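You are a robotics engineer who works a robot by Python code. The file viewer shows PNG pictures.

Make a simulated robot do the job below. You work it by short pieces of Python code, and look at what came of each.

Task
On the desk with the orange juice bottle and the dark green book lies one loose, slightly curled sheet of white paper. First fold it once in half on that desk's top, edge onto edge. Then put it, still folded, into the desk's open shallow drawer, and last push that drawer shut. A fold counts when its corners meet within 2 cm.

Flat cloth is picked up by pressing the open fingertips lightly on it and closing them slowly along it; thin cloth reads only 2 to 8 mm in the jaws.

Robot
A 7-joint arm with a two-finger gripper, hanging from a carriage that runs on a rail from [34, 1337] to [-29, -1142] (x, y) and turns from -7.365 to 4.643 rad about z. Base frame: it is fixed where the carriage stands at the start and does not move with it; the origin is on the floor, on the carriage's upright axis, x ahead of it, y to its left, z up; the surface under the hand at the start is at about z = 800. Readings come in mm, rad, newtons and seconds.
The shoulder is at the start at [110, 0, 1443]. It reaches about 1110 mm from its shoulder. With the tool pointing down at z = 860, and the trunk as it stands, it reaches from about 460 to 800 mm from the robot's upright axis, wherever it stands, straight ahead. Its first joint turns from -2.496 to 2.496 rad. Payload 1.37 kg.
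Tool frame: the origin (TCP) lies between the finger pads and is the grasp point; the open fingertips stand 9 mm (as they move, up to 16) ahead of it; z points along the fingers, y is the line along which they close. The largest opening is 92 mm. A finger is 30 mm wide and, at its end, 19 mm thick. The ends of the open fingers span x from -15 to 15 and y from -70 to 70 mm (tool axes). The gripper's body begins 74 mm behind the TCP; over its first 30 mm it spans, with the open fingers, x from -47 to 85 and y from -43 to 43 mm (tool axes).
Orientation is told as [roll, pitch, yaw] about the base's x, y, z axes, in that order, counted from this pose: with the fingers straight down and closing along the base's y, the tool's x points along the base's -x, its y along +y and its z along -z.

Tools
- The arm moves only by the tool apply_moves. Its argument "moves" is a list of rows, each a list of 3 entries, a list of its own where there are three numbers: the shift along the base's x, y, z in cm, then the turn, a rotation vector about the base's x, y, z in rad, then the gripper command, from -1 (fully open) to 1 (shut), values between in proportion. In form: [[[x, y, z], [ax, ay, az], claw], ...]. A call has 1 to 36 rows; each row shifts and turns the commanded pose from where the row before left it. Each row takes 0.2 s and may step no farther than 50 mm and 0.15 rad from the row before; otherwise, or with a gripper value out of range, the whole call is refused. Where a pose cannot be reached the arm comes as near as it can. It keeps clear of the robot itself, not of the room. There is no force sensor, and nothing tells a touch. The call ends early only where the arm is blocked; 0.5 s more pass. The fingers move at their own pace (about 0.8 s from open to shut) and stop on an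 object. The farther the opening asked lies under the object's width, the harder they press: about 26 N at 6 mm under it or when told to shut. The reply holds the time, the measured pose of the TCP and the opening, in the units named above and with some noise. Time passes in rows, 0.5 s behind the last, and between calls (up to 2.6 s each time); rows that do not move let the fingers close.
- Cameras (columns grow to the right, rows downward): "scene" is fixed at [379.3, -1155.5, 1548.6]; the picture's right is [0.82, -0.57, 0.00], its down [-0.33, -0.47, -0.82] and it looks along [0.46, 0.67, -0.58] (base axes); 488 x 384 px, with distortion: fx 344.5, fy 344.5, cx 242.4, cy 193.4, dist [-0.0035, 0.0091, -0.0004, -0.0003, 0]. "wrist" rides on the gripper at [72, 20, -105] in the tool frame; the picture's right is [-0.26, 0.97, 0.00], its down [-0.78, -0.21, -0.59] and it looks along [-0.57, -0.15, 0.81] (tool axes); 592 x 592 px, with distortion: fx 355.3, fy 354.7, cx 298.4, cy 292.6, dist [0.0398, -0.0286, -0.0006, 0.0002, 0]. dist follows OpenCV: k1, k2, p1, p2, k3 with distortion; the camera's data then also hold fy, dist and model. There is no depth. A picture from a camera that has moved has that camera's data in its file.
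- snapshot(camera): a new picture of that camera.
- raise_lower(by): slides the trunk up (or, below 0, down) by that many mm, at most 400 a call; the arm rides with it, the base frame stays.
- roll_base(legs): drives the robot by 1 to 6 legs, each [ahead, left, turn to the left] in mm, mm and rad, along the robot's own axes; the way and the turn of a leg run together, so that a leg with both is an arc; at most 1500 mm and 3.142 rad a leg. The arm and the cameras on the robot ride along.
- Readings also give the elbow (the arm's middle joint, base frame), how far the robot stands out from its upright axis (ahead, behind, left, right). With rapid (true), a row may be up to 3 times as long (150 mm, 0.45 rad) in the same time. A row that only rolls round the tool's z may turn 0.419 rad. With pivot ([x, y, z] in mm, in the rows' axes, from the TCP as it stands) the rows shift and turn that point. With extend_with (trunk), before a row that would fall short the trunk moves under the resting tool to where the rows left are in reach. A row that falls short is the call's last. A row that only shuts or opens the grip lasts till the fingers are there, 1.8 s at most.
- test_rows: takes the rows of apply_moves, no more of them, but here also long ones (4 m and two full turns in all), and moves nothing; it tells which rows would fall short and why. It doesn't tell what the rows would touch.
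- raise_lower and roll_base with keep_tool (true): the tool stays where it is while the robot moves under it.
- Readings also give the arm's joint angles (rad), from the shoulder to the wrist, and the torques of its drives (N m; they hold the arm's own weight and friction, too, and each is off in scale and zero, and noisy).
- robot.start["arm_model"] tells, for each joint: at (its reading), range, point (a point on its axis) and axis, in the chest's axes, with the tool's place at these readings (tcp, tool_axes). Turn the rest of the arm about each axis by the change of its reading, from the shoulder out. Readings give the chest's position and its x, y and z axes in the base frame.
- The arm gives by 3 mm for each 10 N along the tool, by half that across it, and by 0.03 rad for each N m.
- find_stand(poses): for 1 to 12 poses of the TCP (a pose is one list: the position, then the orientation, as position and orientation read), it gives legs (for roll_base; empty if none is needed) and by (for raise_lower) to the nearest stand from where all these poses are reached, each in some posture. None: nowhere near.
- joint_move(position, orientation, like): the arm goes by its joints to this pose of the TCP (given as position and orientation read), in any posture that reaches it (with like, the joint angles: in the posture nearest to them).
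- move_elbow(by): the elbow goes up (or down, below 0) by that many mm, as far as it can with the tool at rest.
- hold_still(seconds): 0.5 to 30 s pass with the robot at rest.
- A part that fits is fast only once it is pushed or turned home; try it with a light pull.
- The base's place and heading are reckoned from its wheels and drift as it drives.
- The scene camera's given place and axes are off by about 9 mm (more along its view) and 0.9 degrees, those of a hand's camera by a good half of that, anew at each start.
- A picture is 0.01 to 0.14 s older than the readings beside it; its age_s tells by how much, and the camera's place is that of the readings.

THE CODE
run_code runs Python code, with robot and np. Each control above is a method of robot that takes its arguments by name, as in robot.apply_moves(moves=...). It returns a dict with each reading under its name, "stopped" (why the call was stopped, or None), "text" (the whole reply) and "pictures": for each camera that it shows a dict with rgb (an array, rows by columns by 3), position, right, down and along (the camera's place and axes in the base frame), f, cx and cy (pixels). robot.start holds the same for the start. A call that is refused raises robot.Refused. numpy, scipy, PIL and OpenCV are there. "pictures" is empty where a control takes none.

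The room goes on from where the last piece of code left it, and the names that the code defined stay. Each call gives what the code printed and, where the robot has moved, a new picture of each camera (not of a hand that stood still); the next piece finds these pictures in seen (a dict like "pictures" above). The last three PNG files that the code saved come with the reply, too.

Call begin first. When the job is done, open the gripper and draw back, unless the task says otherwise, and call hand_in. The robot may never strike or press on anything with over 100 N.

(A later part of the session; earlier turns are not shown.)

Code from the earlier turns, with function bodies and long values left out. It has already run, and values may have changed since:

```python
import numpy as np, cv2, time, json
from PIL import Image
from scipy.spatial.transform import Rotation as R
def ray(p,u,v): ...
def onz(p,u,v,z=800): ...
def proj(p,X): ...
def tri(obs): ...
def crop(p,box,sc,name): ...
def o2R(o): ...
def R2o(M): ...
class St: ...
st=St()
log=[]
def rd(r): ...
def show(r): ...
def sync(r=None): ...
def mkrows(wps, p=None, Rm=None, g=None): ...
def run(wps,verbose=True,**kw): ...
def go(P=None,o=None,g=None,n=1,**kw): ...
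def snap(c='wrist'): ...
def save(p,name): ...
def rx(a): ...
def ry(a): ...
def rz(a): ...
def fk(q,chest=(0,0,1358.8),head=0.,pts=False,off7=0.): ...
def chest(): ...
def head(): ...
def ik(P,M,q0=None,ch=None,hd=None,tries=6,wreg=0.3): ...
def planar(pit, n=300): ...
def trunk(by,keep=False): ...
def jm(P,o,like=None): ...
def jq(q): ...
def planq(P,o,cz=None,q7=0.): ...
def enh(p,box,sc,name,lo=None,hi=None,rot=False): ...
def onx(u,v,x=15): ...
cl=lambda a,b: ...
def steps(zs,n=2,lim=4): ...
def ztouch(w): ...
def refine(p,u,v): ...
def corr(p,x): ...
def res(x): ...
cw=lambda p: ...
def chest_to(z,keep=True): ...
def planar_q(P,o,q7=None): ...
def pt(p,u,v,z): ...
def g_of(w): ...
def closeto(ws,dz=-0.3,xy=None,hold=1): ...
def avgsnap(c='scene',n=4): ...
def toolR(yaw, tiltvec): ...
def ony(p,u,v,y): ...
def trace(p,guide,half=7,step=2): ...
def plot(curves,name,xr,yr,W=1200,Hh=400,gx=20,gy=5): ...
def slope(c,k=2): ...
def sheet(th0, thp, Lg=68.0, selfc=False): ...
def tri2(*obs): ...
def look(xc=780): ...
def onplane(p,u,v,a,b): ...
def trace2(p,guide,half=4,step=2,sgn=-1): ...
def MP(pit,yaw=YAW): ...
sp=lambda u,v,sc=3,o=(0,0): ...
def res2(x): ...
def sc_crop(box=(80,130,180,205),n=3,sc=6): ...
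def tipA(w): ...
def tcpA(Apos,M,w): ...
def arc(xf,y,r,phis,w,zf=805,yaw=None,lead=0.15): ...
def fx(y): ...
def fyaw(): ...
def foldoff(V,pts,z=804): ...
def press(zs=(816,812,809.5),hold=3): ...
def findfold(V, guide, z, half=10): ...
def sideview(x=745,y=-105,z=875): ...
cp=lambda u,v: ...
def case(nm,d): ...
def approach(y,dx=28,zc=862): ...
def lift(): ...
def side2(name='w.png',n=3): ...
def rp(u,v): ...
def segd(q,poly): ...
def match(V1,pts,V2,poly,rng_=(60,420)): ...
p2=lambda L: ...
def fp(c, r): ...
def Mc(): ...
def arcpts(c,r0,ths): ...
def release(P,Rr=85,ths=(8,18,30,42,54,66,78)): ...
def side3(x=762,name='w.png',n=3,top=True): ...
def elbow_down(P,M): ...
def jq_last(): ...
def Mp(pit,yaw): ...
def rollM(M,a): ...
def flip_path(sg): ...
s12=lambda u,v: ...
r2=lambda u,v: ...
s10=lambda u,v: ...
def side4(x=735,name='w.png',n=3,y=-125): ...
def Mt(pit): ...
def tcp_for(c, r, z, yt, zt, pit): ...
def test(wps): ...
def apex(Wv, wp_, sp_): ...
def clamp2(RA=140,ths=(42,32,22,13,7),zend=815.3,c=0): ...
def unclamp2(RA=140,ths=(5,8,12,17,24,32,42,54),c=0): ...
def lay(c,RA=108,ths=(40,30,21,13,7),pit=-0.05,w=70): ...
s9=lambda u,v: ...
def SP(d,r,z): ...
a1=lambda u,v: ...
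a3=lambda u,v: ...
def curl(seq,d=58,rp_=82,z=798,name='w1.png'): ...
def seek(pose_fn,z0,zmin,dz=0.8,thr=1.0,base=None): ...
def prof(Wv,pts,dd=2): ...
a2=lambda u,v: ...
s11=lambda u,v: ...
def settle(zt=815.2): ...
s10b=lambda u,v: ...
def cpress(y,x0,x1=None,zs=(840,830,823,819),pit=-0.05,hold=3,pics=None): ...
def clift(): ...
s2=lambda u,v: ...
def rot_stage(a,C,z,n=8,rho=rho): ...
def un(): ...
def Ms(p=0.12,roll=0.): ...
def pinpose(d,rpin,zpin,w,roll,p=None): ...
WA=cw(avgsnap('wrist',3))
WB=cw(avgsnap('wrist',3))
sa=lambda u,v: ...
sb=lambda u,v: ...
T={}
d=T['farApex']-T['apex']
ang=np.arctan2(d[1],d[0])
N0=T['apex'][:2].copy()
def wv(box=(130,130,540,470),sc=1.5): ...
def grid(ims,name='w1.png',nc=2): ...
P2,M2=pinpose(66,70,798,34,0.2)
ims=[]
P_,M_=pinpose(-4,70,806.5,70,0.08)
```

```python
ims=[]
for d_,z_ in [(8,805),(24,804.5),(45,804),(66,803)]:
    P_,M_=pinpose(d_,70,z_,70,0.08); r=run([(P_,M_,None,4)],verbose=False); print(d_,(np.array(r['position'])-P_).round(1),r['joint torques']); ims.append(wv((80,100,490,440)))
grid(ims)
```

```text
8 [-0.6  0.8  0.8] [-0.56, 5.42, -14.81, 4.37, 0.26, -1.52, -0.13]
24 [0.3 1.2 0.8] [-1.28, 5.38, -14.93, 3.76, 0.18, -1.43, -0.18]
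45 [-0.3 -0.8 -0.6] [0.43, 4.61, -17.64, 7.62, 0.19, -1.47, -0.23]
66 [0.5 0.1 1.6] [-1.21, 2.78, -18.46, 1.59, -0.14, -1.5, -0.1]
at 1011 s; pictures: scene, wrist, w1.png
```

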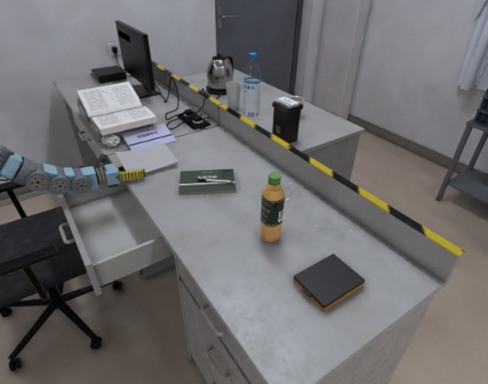

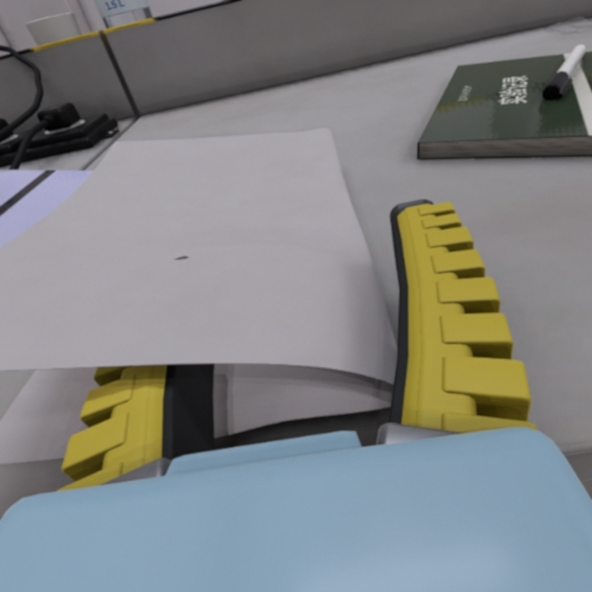

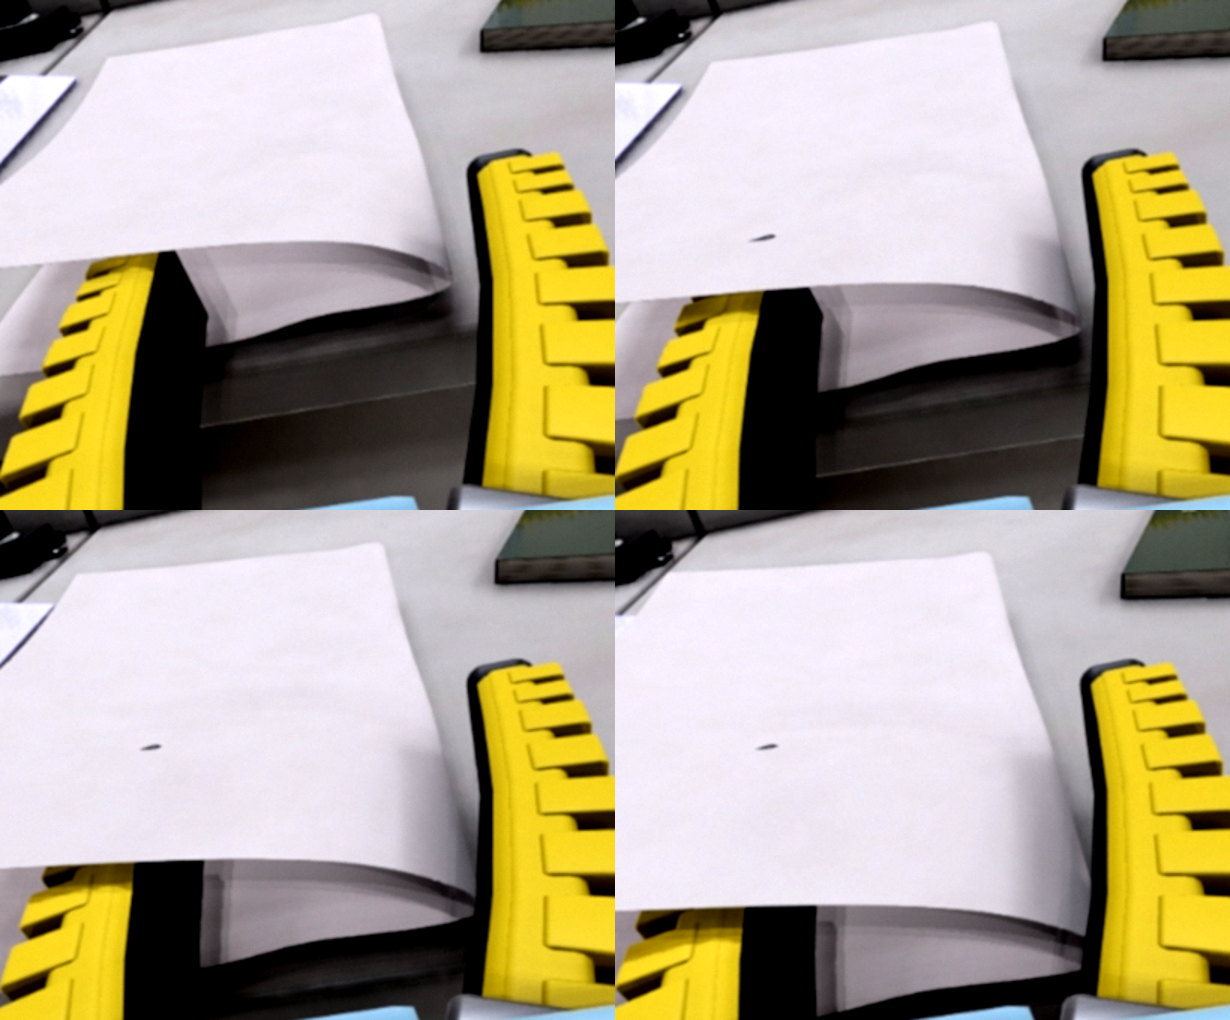

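```python
Wc=cw(snap('wrist')); print(proj(Wc,[T['farApex'],T['farTop'],T['apex'],T['top'],T['bot']]).round(0))
print(onz(Wc,329,129,828).round(0), onz(Wc,116,141,835).round(0), onz(Wc,300,410,809).round(0),onz(Wc,230,432,803).round(0))
z=seek(lambda z:pinpose(66,70,z,70,0.08),802,795,dz=0.8,thr=1.0,base=-1.5)
print(log[-1]['position'],log[-1]['joint torques'])
grid([wv((80,100,490,440))],nc=1)
```

```text
[[ 335.  129.]
 [ 122.  163.]
 [ 424.  427.]
 [-176.  440.]
 [ -33.  483.]]
[876.   0. 828.] [944. 169. 835.] [680.  42. 809.] [681.  66. 803.]
touch at 800.4 -0.28 70.3
[723.2, 37.1, 820.2] [-0.35, 2.4, -16.74, 2.33, -0.19, -0.28, -0.29]
at 1013 s; pictures: scene, wrist, w1.png
```

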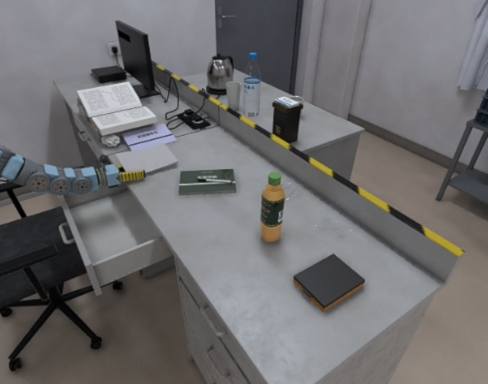

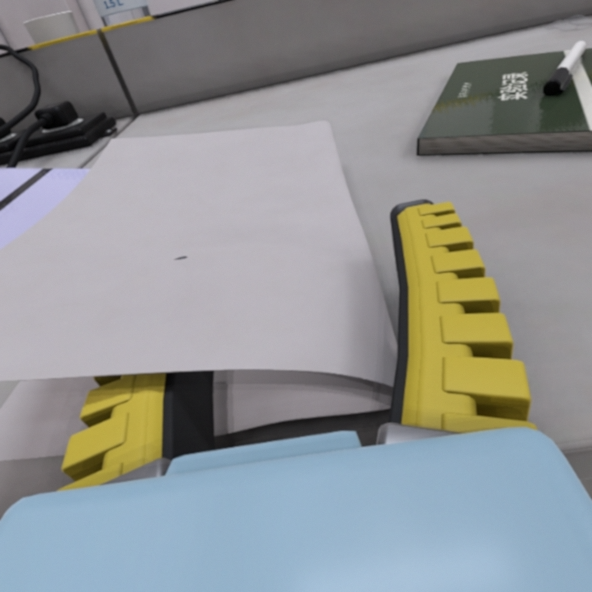

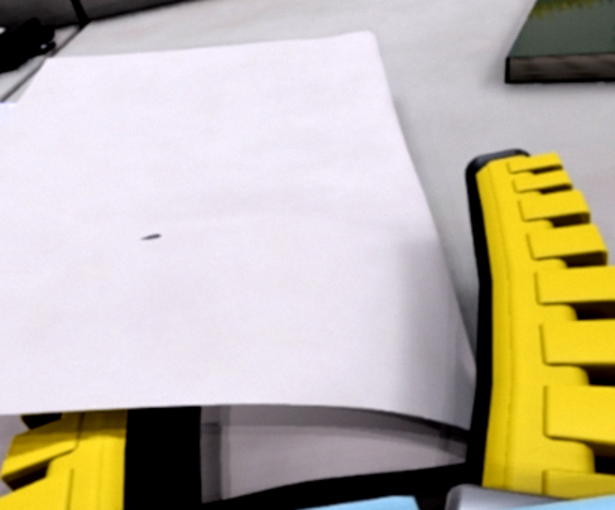

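```python
def curl(seq,d=66,rp_=70,z=799,name='w1.png'):
    ims=[]
    for w,ro in seq:
        P_,M_=pinpose(d,rp_,z,w,ro)
        r=run([(P_,M_,g_of(w),1),(None,None,None,2)],verbose=False); print(w,r['width'],(np.array(r['position'])-P_).round(1),r['joint torques'])
        ims.append(wv((80,100,490,460)))
    grid(ims,name)
curl([(64,0.08),(58,0.11),(52,0.14),(46,0.17)])
```

```text
64 60.7 [ 0.5 -1.   1.7] [-0.59, 0.28, -13.54, -0.91, -0.17, 1.88, -0.28]
58 56.8 [1.1 0.7 1.9] [-0.82, 0.11, -12.93, 2.25, -0.15, 2.64, -0.23]
52 49.6 [1.  0.5 1.4] [-0.36, 1.61, -14.52, -0.08, -0.21, 0.97, -0.24]
46 45.1 [ 0.4 -0.3  1.3] [0.17, -0.95, -12.81, 0.25, -0.12, 2.22, -0.2]
at 1018 s; pictures: scene, wrist, w1.png
```

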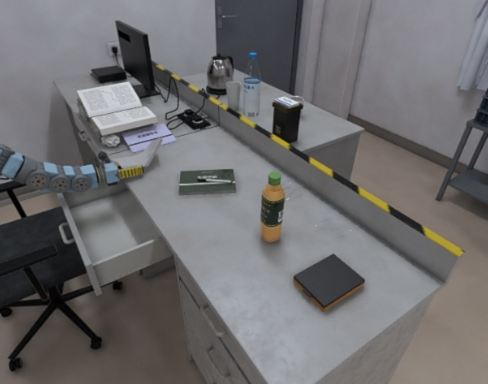

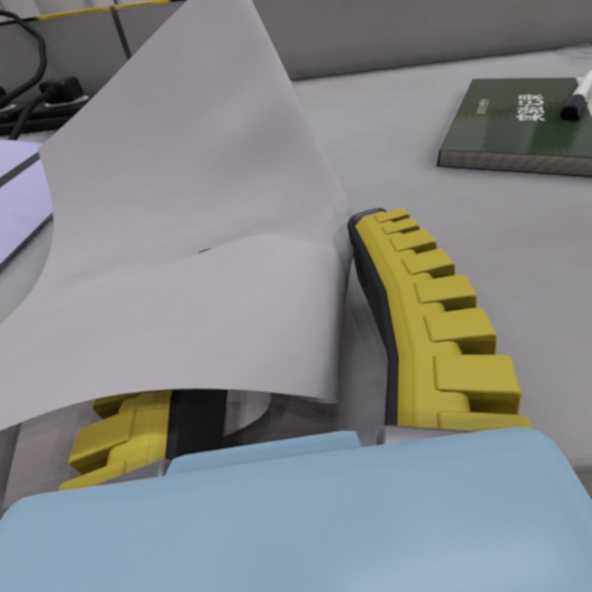

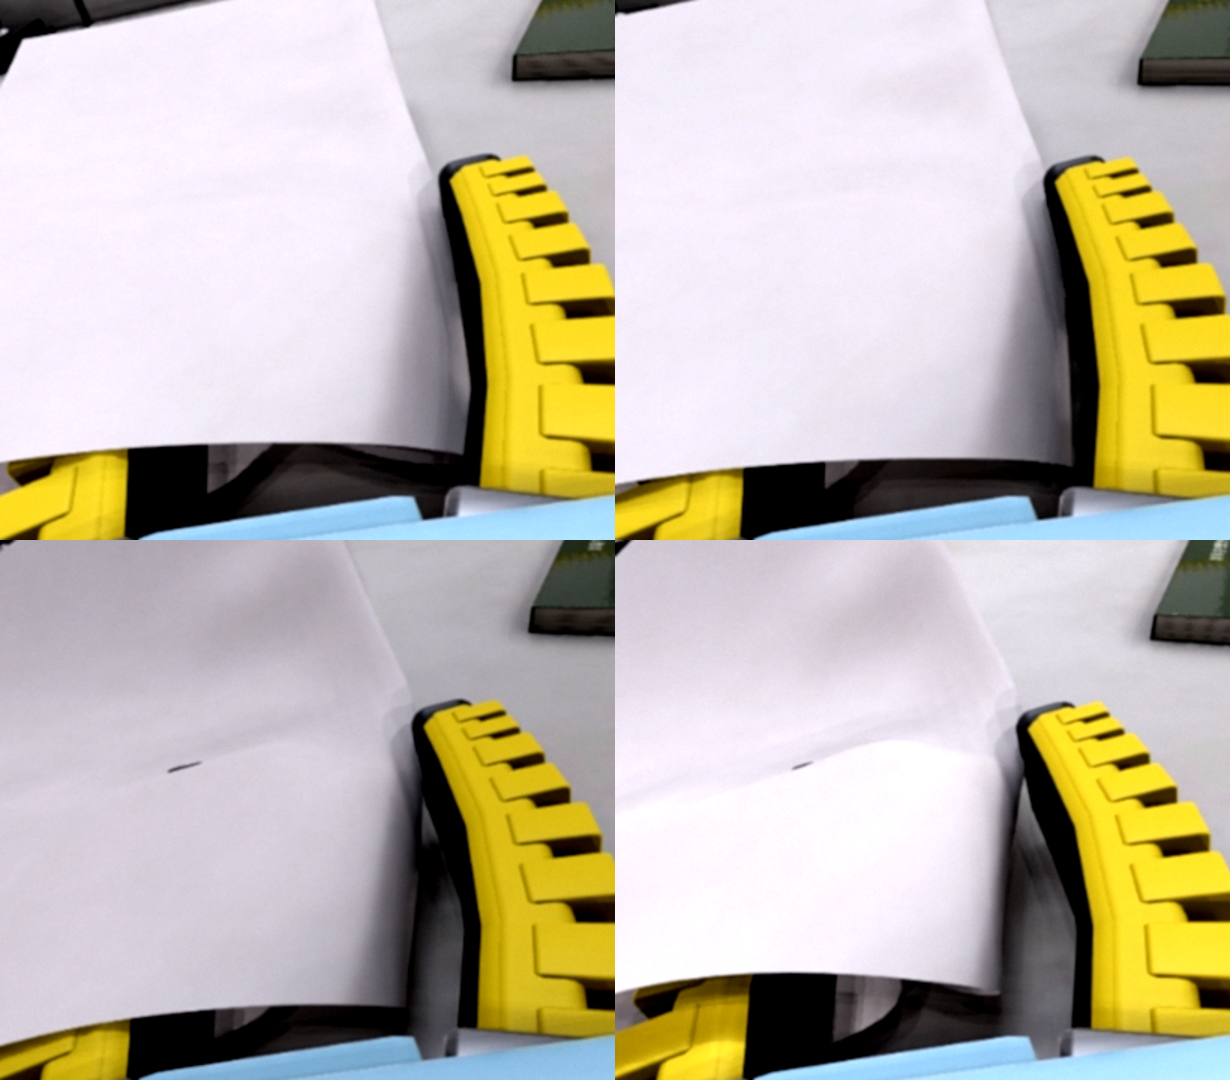

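```python
Image.fromarray(sc_crop(box=(90,110,210,210),n=3,sc=7)).save('s.png')
curl([(52,0.14),(58,0.11),(64,0.08),(70,0.08)])
```

```text
52 50.9 [0.9 1.7 1.7] [-0.28, 2.54, -11.99, 1.72, -0.05, 2.67, -0.3]
58 56.7 [1.2 0.6 1.2] [0.56, 2.33, -12.38, 3.45, -0.05, 2.14, -0.28]
64 64.4 [0.4 0.7 0.9] [0.21, -0.47, -7.45, -0.62, -0.11, 5.33, -0.46]
70 70.0 [1.3 1.4 1.2] [1.77, 0.45, -7.93, 0.29, -0.14, 5.12, -0.52]
at 1024 s; pictures: scene, wrist, s.png, w1.png
```

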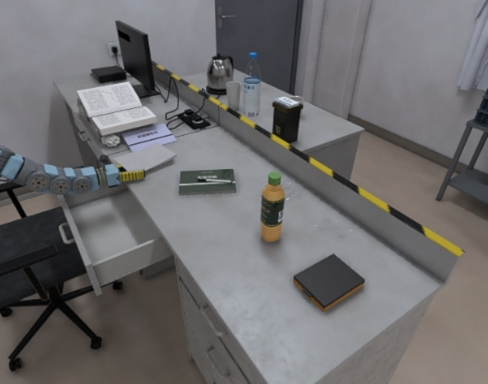

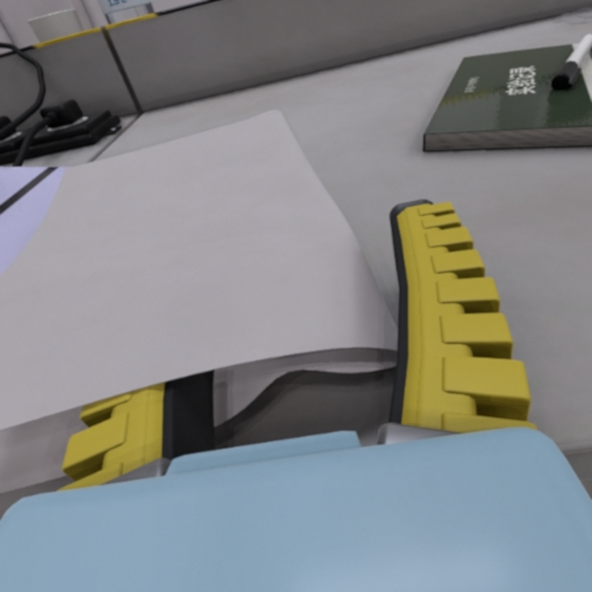

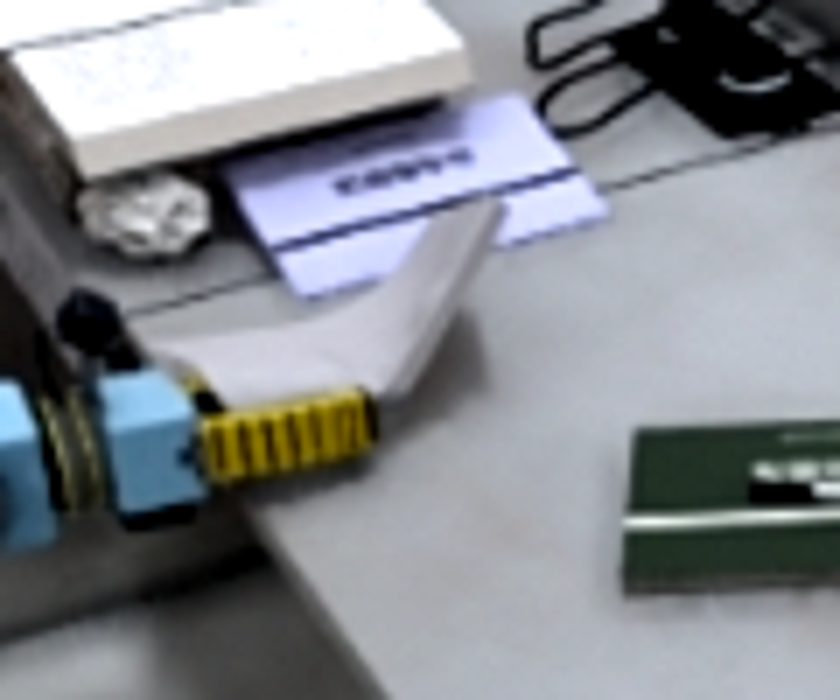

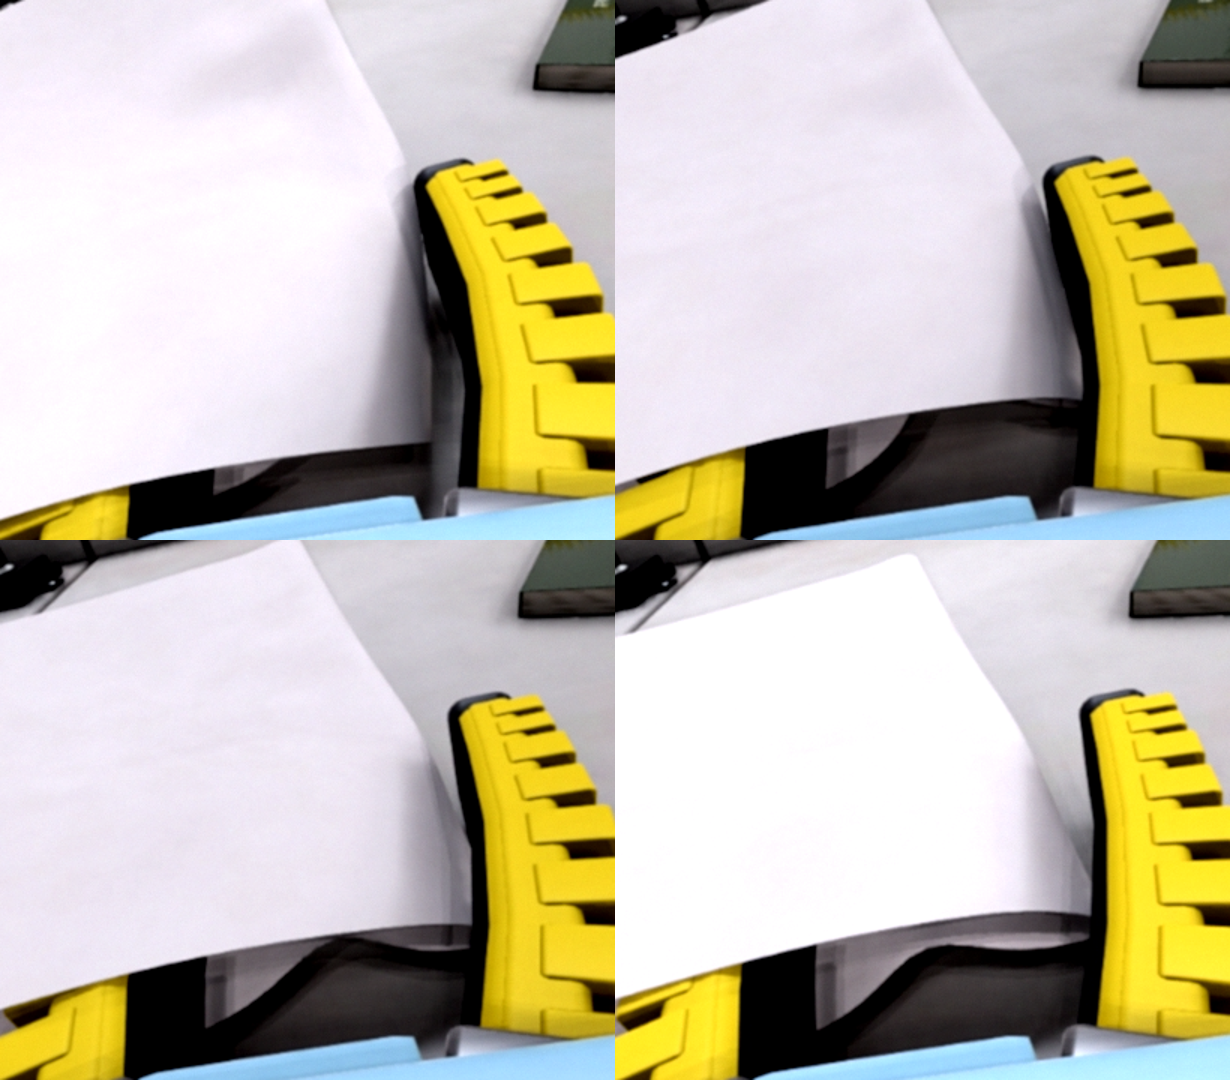

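```python
ims=[]
P_,M_=pinpose(66,70,804,70,0.08); r=run([(P_,M_,None,3)],verbose=False); ims.append(wv((80,100,490,460)))
for d_,rr,z_ in [(45,66,804.5),(20,66,805),(-22,66,806)]:
    P_,M_=pinpose(d_,rr,z_,70,0.08); r=run([(P_,M_,None,5)],verbose=False); ims.append(wv((80,100,490,460)))
grid(ims)
r=go([595,40,828],Ms(0.12),g=-1,n=4)
WB=cw(avgsnap('wrist',3)); enh(WB,(20,60,512,440),2.4,'w.png',50,190)
```

```text
t 1030.7 pos [595.5, 39.5, 829.5] ori [0.012, 1.448, 3.089] w 91.8 stop None
  q [0.672, -0.126, -0.284, 0.318, 1.738, -0.209, 0.583] tau [-0.46, 3.08, -10.38, 6.28, 0.54, -1.21, -0.3] elbow [166.9, 135.0, 978.1] trunk [-376.0, 205.0]
at 1031 s; pictures: scene, wrist, w1.png, w.png
```

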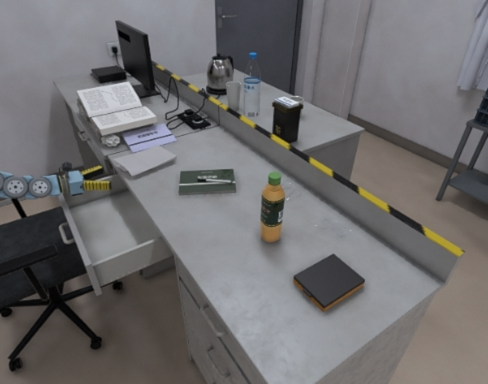

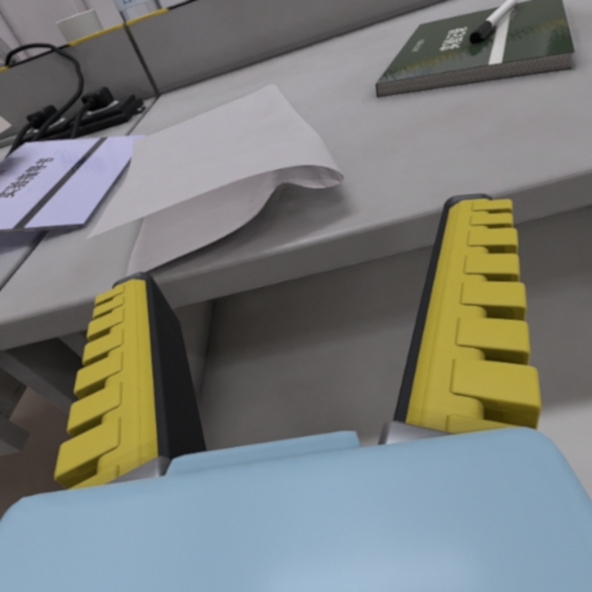

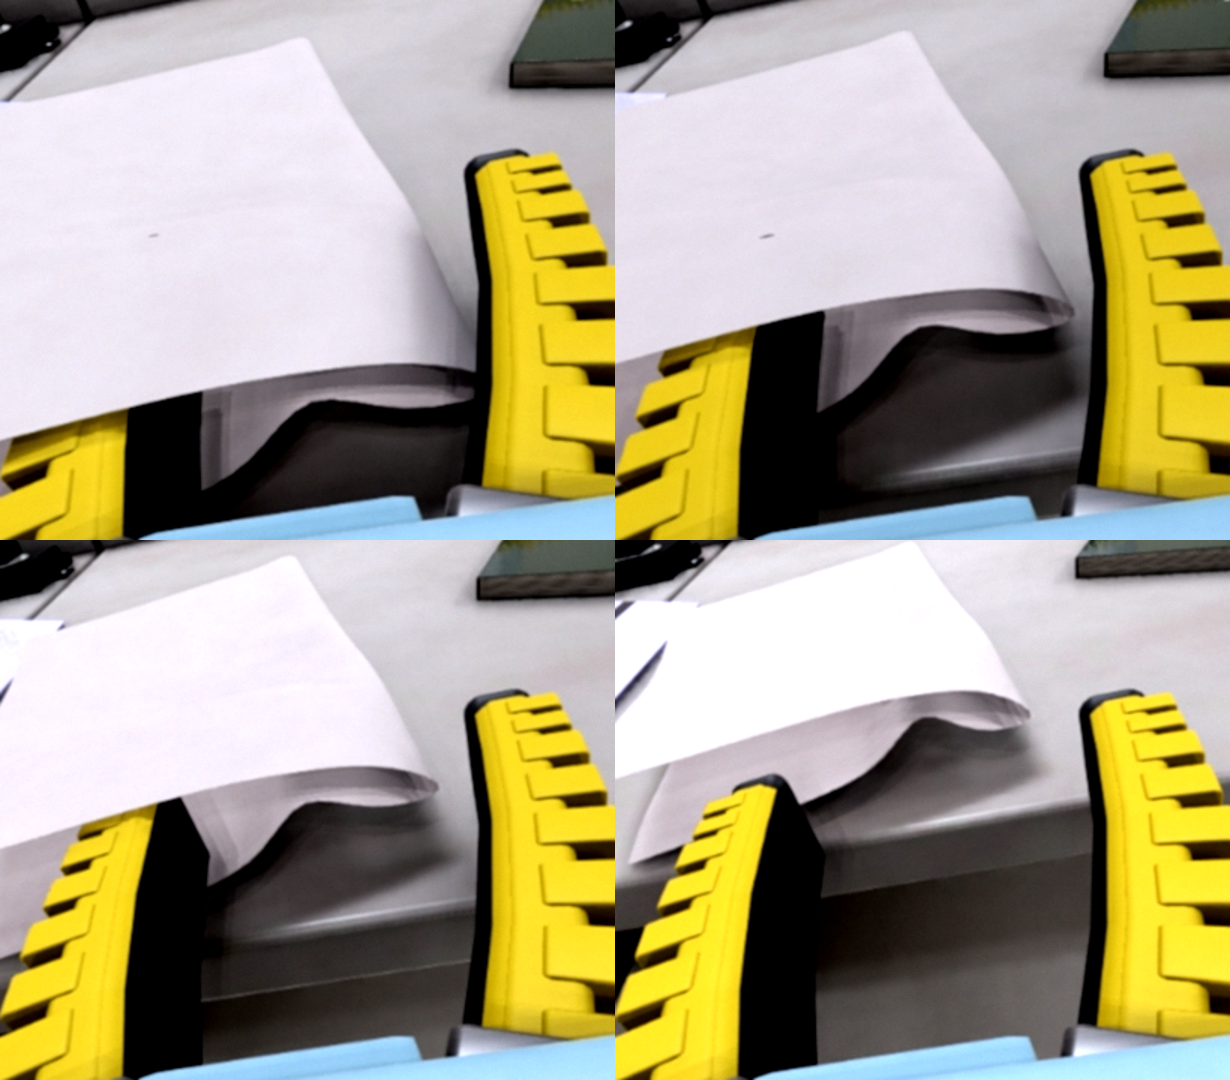

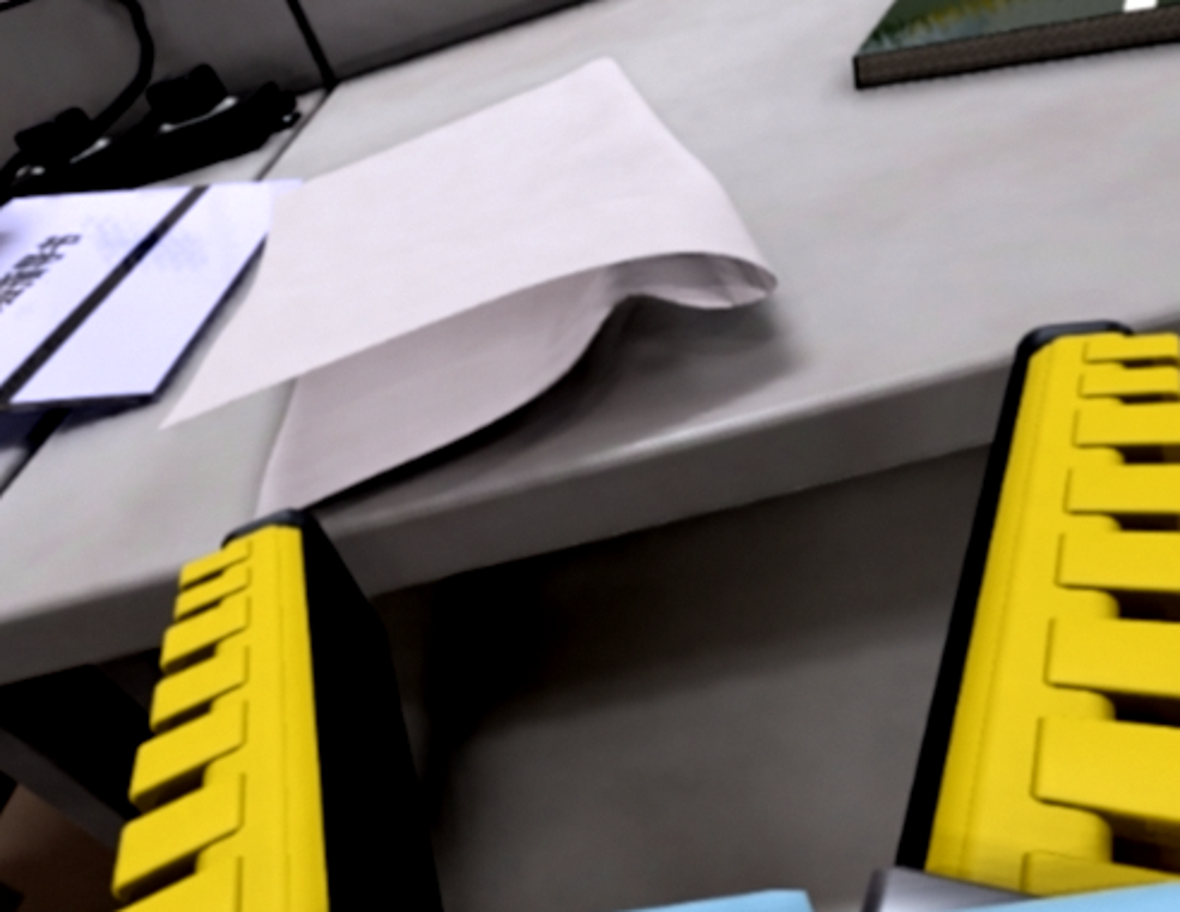

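```python
r=go([595,110,842],n=5)
WA=cw(avgsnap('wrist',3)); enh(WA,(100,60,592,440),2.4,'w1.png',50,190)
Image.fromarray(sc_crop(box=(90,110,210,210),n=3,sc=7)).save('s.png')
```

```text
t 1032.2 pos [594.2, 109.1, 842.5] ori [0.022, 1.452, 3.094] w 91.8 stop None
  q [0.696, -0.161, -0.375, 0.305, 1.688, -0.22, 0.389] tau [-0.18, 1.47, -12.75, 7.7, 0.42, -1.18, -0.18] elbow [170.9, 185.7, 1008.4] trunk [-376.0, 205.0]
at 1032 s; pictures: scene, wrist, w1.png, s.png
```

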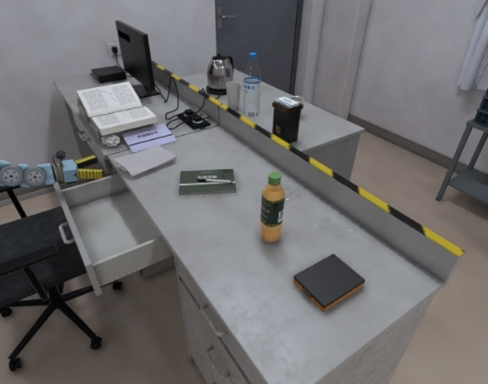

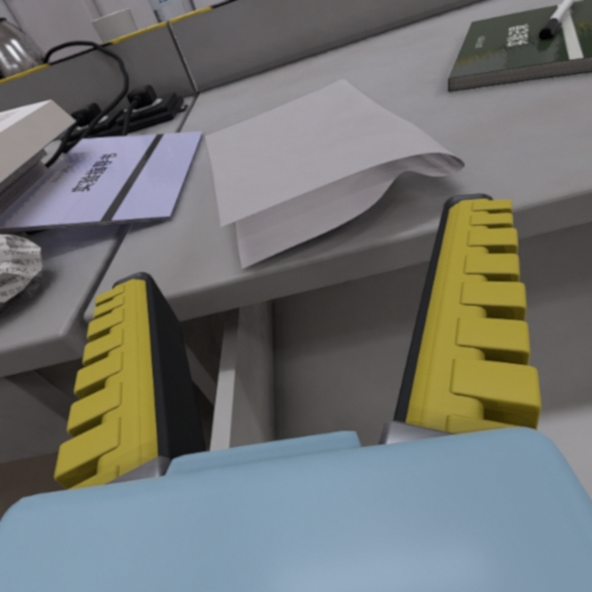

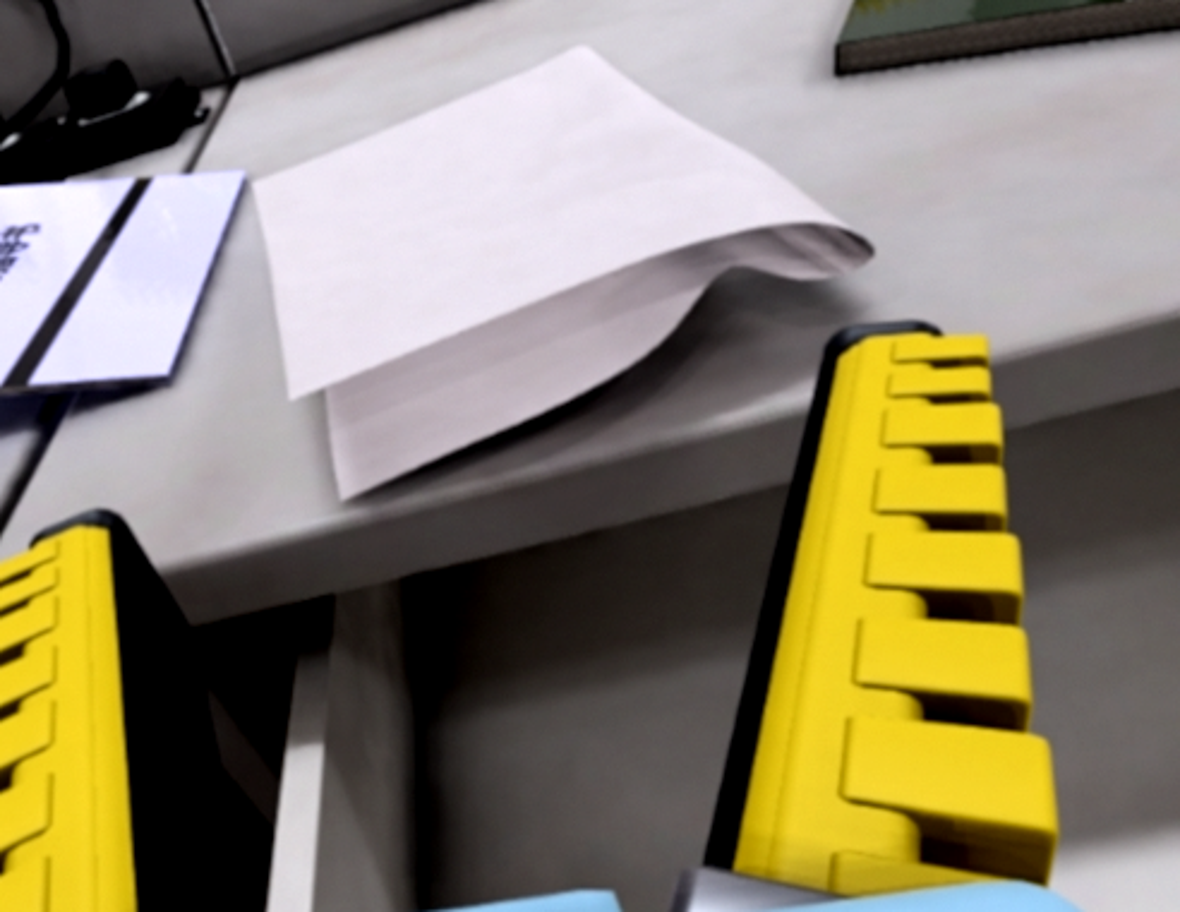

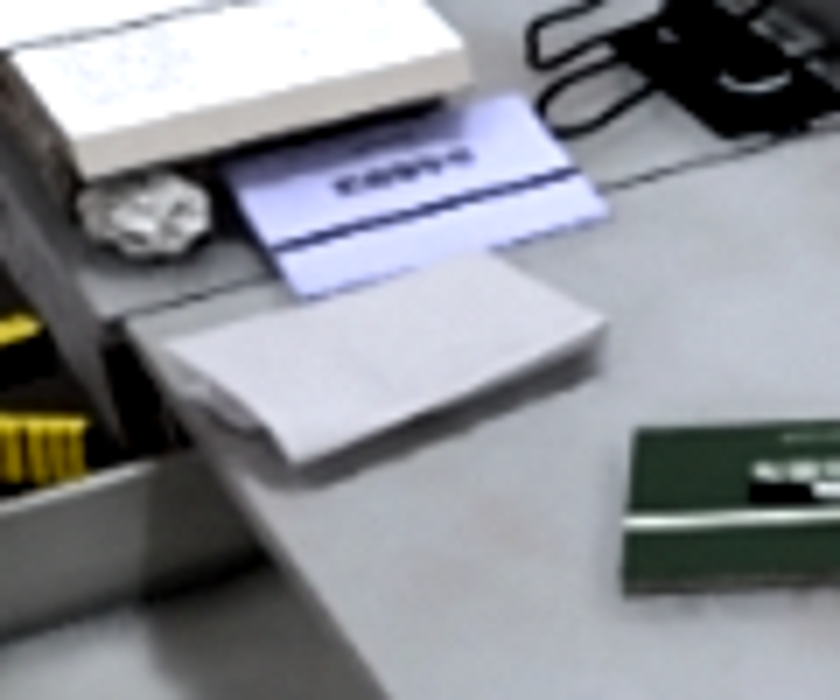

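```python
sa=lambda u,v:sp(u,v,2.4,(100,60)); sb=lambda u,v:sp(u,v,2.4,(20,60))
T={}
for nm,a,b in [('top',(289,400),(160,429)),('bot',(341,499),(258,530)),('apex',(874,252),(777,282)),('hump',(735,267),(635,296)),('kink',(828,279),(735,307)),('farTop',(252,183),(270,190)),('farApex',(585,47),(610,57))]:
    X,e=tri([(WA,*sa(*a)),(WB,*sb(*b))]); T[nm]=X; print(nm,X.round(1),e)
print(onz(WA,*sa(341,499),801).round(0))
pa=[(289,400),(400,358),(550,300),(680,248),(750,229),(810,222),(850,231),(874,252),(860,266),(828,279),(790,278),(760,269),(735,267),(712,283),(690,312),(650,352),(580,396),(450,452),(341,499)]
pb=[(160,429),(300,375),(450,318),(560,281),(650,258),(710,252),(750,261),(777,282),(762,298),(735,307),(690,305),(660,298),(635,296),(612,312),(580,355),(545,391),(480,428),(370,478),(258,530)]
Xs=match(WA,[sa(*p) for p in pa],WB,np.array([sb(*p) for p in pb]))
```

```text
top [666.7 146.2 837.1] [0.5, 0.5]
bot [674.2 147.6 801.5] [0.1, 0.1]
apex [688.9   6.7 819.1] [0.2, 0.2]
hump [688.2  39.7 826.1] [0.3, 0.3]
kink [688.5  17.6 816. ] [0.4, 0.4]
farTop [870.1 179.7 828.3] [1.5, 1.5]
farApex [898.5  33.9 830.7] [0.9, 0.9]
[675. 148. 801.]
[666. 146. 837.] 2.0
[659. 118. 843.] 0.0
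[662.  85. 844.] 0.0
[680.  54. 838.] 0.0
[683.  37. 836.] 0.0
[653.  36. 849.] 0.0
[692.  11. 824.] 0.0
[687.   7. 820.] 0.0
[582.  58. 878.] 0.0
[581.  62. 878.] 0.0
[727.  13. 797.] 0.0
[802.  -3. 762.] 0.0
[697.  37. 821.] 0.0
[607.  67. 867.] 0.0
[591.  74. 873.] 0.0
[678.  64. 816.] 0.1
[672.  83. 814.] 0.0
[673. 117. 808.] 0.0
[675. 148. 801.] 0.0
at 1032 s; pictures: none, as the robot has not moved
```

```python
r=go([600,70,950],n=8,verbose=False)
Mv=o2R([0,0,0.1])
q,e=ik(np.array([700.,70,990]),Mv,q0=[-0.5,0.2,0.4,0.3,0.6,-0.6,0.3],tries=1,wreg=0.02); print(q.round(2),e)
r=jm([700,70,990],Mv,q)
trunk(1360-chest()[2]) if False else None
print(chest())
```

```text
[-0.65  0.24  0.49  0.3   0.78 -0.68  0.2 ] 3.1829041744221394e-06
t 1039.1 pos [700.0, 70.0, 990.4] ori [0.002, 0.005, 0.099] w 91.8 stop None
  q [-0.506, 0.237, 0.372, 0.323, 0.621, -0.689, 0.192] tau [-0.53, 23.97, 6.94, 5.78, -0.11, 0.09, -0.12] elbow [486.6, 3.2, 1207.3] trunk [-376.0, 205.0]
[  -0.4   -0.1 1483.4]
at 1039 s; pictures: scene, wrist
```

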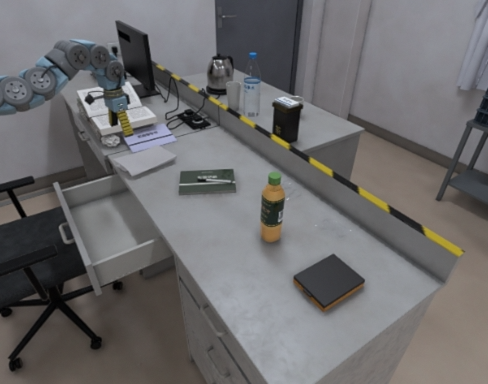

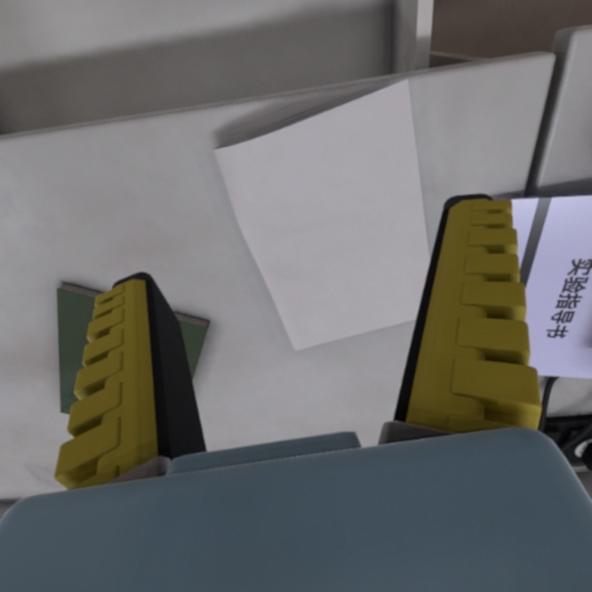

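```python
W0=cw(seen['wrist']); print(onz(W0,215,149,819).round(0),onz(W0,296,349,828).round(0),onz(W0,409,80,837).round(0))
go([700,70,1040],n=3,verbose=False)
trunk(1358-chest()[2])
r=go([750,50,915],g=g_of(70),n=6)
W=cw(avgsnap('wrist',3)); enh(W,(60,0,560,440),2.4,'w.png',70,180)
```

```text
[684.  10. 819.] [889.  36. 828.] [661. 146. 837.]
t 1042.8 pos [698.8, 70.2, 922.4] ori [0.004, 0.002, 0.099] w 91.8 stop None
  q [-0.778, 0.246, 0.586, 0.272, 0.883, -0.684, 0.18] tau [-0.56, 19.39, 10.56, 4.16, -0.06, 0.07, -0.3] elbow [484.3, 6.8, 1142.4] trunk [-274.0, 307.0]
t 1044.4 pos [749.7, 50.0, 914.7] ori [-0.002, 0.002, 0.099] w 70.1 stop None
  q [-0.74, 0.34, 0.485, 0.182, 0.478, -0.641, -0.08] tau [-0.05, 24.37, 8.22, 5.16, -0.23, 0.07, -0.19] elbow [521.9, 46.1, 1158.7] trunk [-274.0, 307.0]
at 1044 s; pictures: scene, wrist, w.png
```

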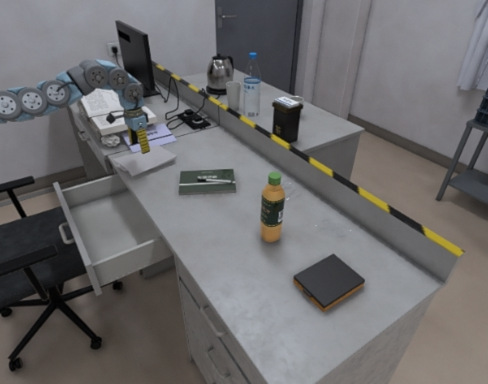

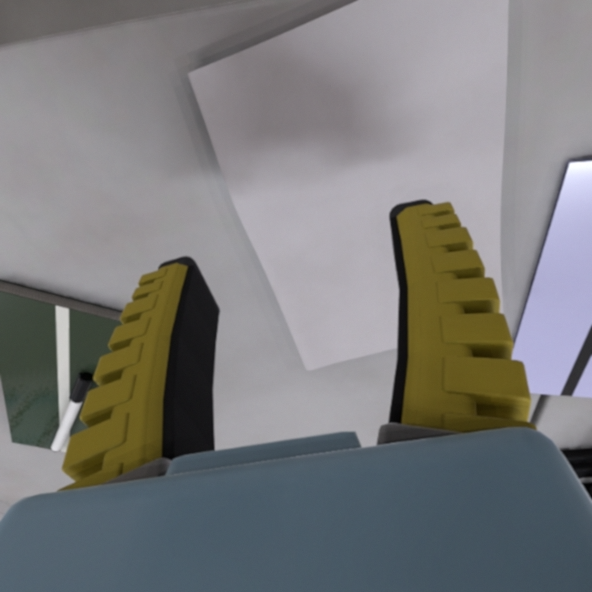

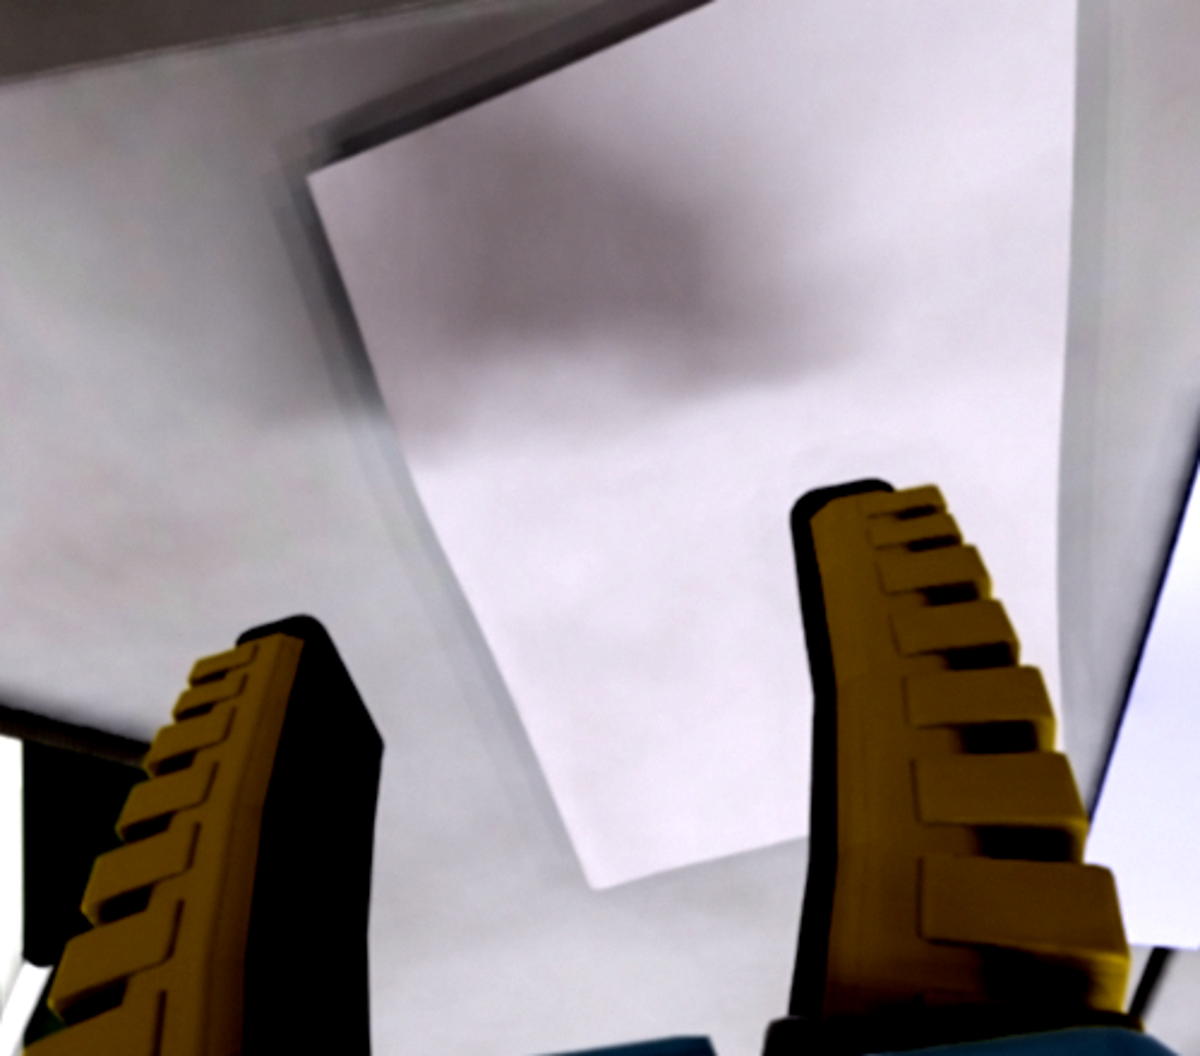

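```python
sw=lambda u,v:sp(u,v,2.4,(60,0))
for p,z in [((308,175),820),((365,340),820),((420,490),820),((505,685),824),((594,890),828)]: print(onz(W,*sw(*p),z).round(1))
X,e=tri([(W,*sw(308,175)),(W0,215,149)]); print(X.round(1),e)
X,e=tri([(W,*sw(594,890)),(W0,296,349)]); print(X.round(1),e)
bx4=(105,135,195,195)
def Mg(yw_,pit,flip=False):
    return R.from_rotvec(pit*np.array([-np.sin(yw_),np.cos(yw_),0])).as_matrix()@o2R([0,0,yw_-np.pi/2+(np.pi if flip else 0)])
def cpress2(A,yw_,dr=0,zs=(850,840,830,823,819),pit=-0.05,hold=3,pics=None,ztop=870,flip=False):
    # A: apex xy at the start, dr: how far the apex moves outward while pressed
    n=np.array([np.cos(yw_),np.sin(yw_)]); A=np.array(A,float)
    wp=[([*(A+53*n),ztop],Mg(yw_,pit,flip),g_of(70),3)]
    for z in zs:
        f=np.clip((850-z)/(850-819),0,1); wp.append(([*(A+(53-dr*f)*n),z],None,None,3))
    r=run(wp+[(None,None,None,hold)],verbose=False); print(r['position'],r['width'],r['joint torques'])
    W=snap('wrist'); im=np.clip((W['rgb'][0:460,0:592].astype(float)-60)/125,0,1)*255
    if pics is not None: pics.append(np.hstack([im.astype(np.uint8)[:420],sc_crop(box=bx4,n=1,sc=7)]))
    return cw(W)
def clift2(ztop=872):
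    x,y=st.p[:2]; run([([x,y,826],None,None,2),([x,y,840],None,None,3),([x,y,ztop],None,None,4),(None,None,None,2)],verbose=False)
yw=np.pi/2+0.12
test([([780,70,870],Mg(yw,-0.05),None,1),([780,70,819],None,None,1),([700,60,819],None,None,1)])
```

```text
[682.4   8.9 820. ]
[713.9  10.7 820. ]
[749.3  13.4 820. ]
[807.1  22.8 824. ]
[890.2  35.6 828. ]
[682.   12.2 830.7] [0.4, 0.4]
[883.   36.8 834.3] [0.3, 0.3]
every row is in reach
at 1044 s; pictures: scene, wrist
```

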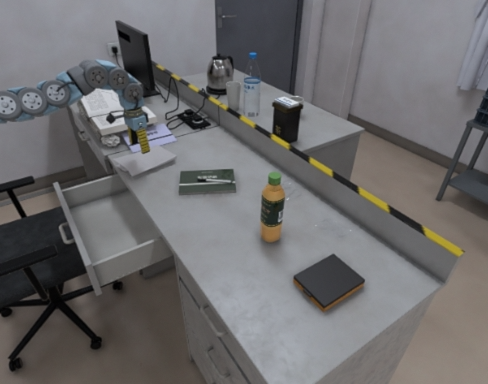

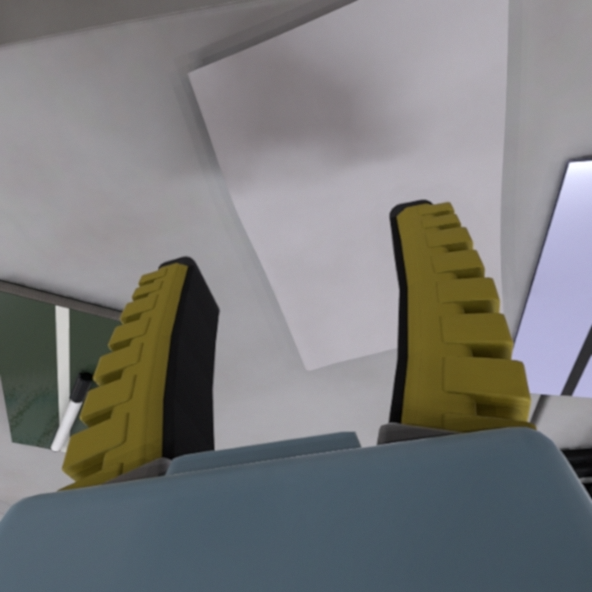

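```python
pics=[]
Wp=cpress2((768,17.5),yw,dr=2,pics=pics)
Image.fromarray(np.vstack(pics)).save('w.png')
```

```text
[762.0, 66.0, 819.5] 70.1 [-0.49, 21.81, 4.6, 4.4, 0.07, -0.33, -0.14]
at 1049 s; pictures: scene, wrist, w.png
```

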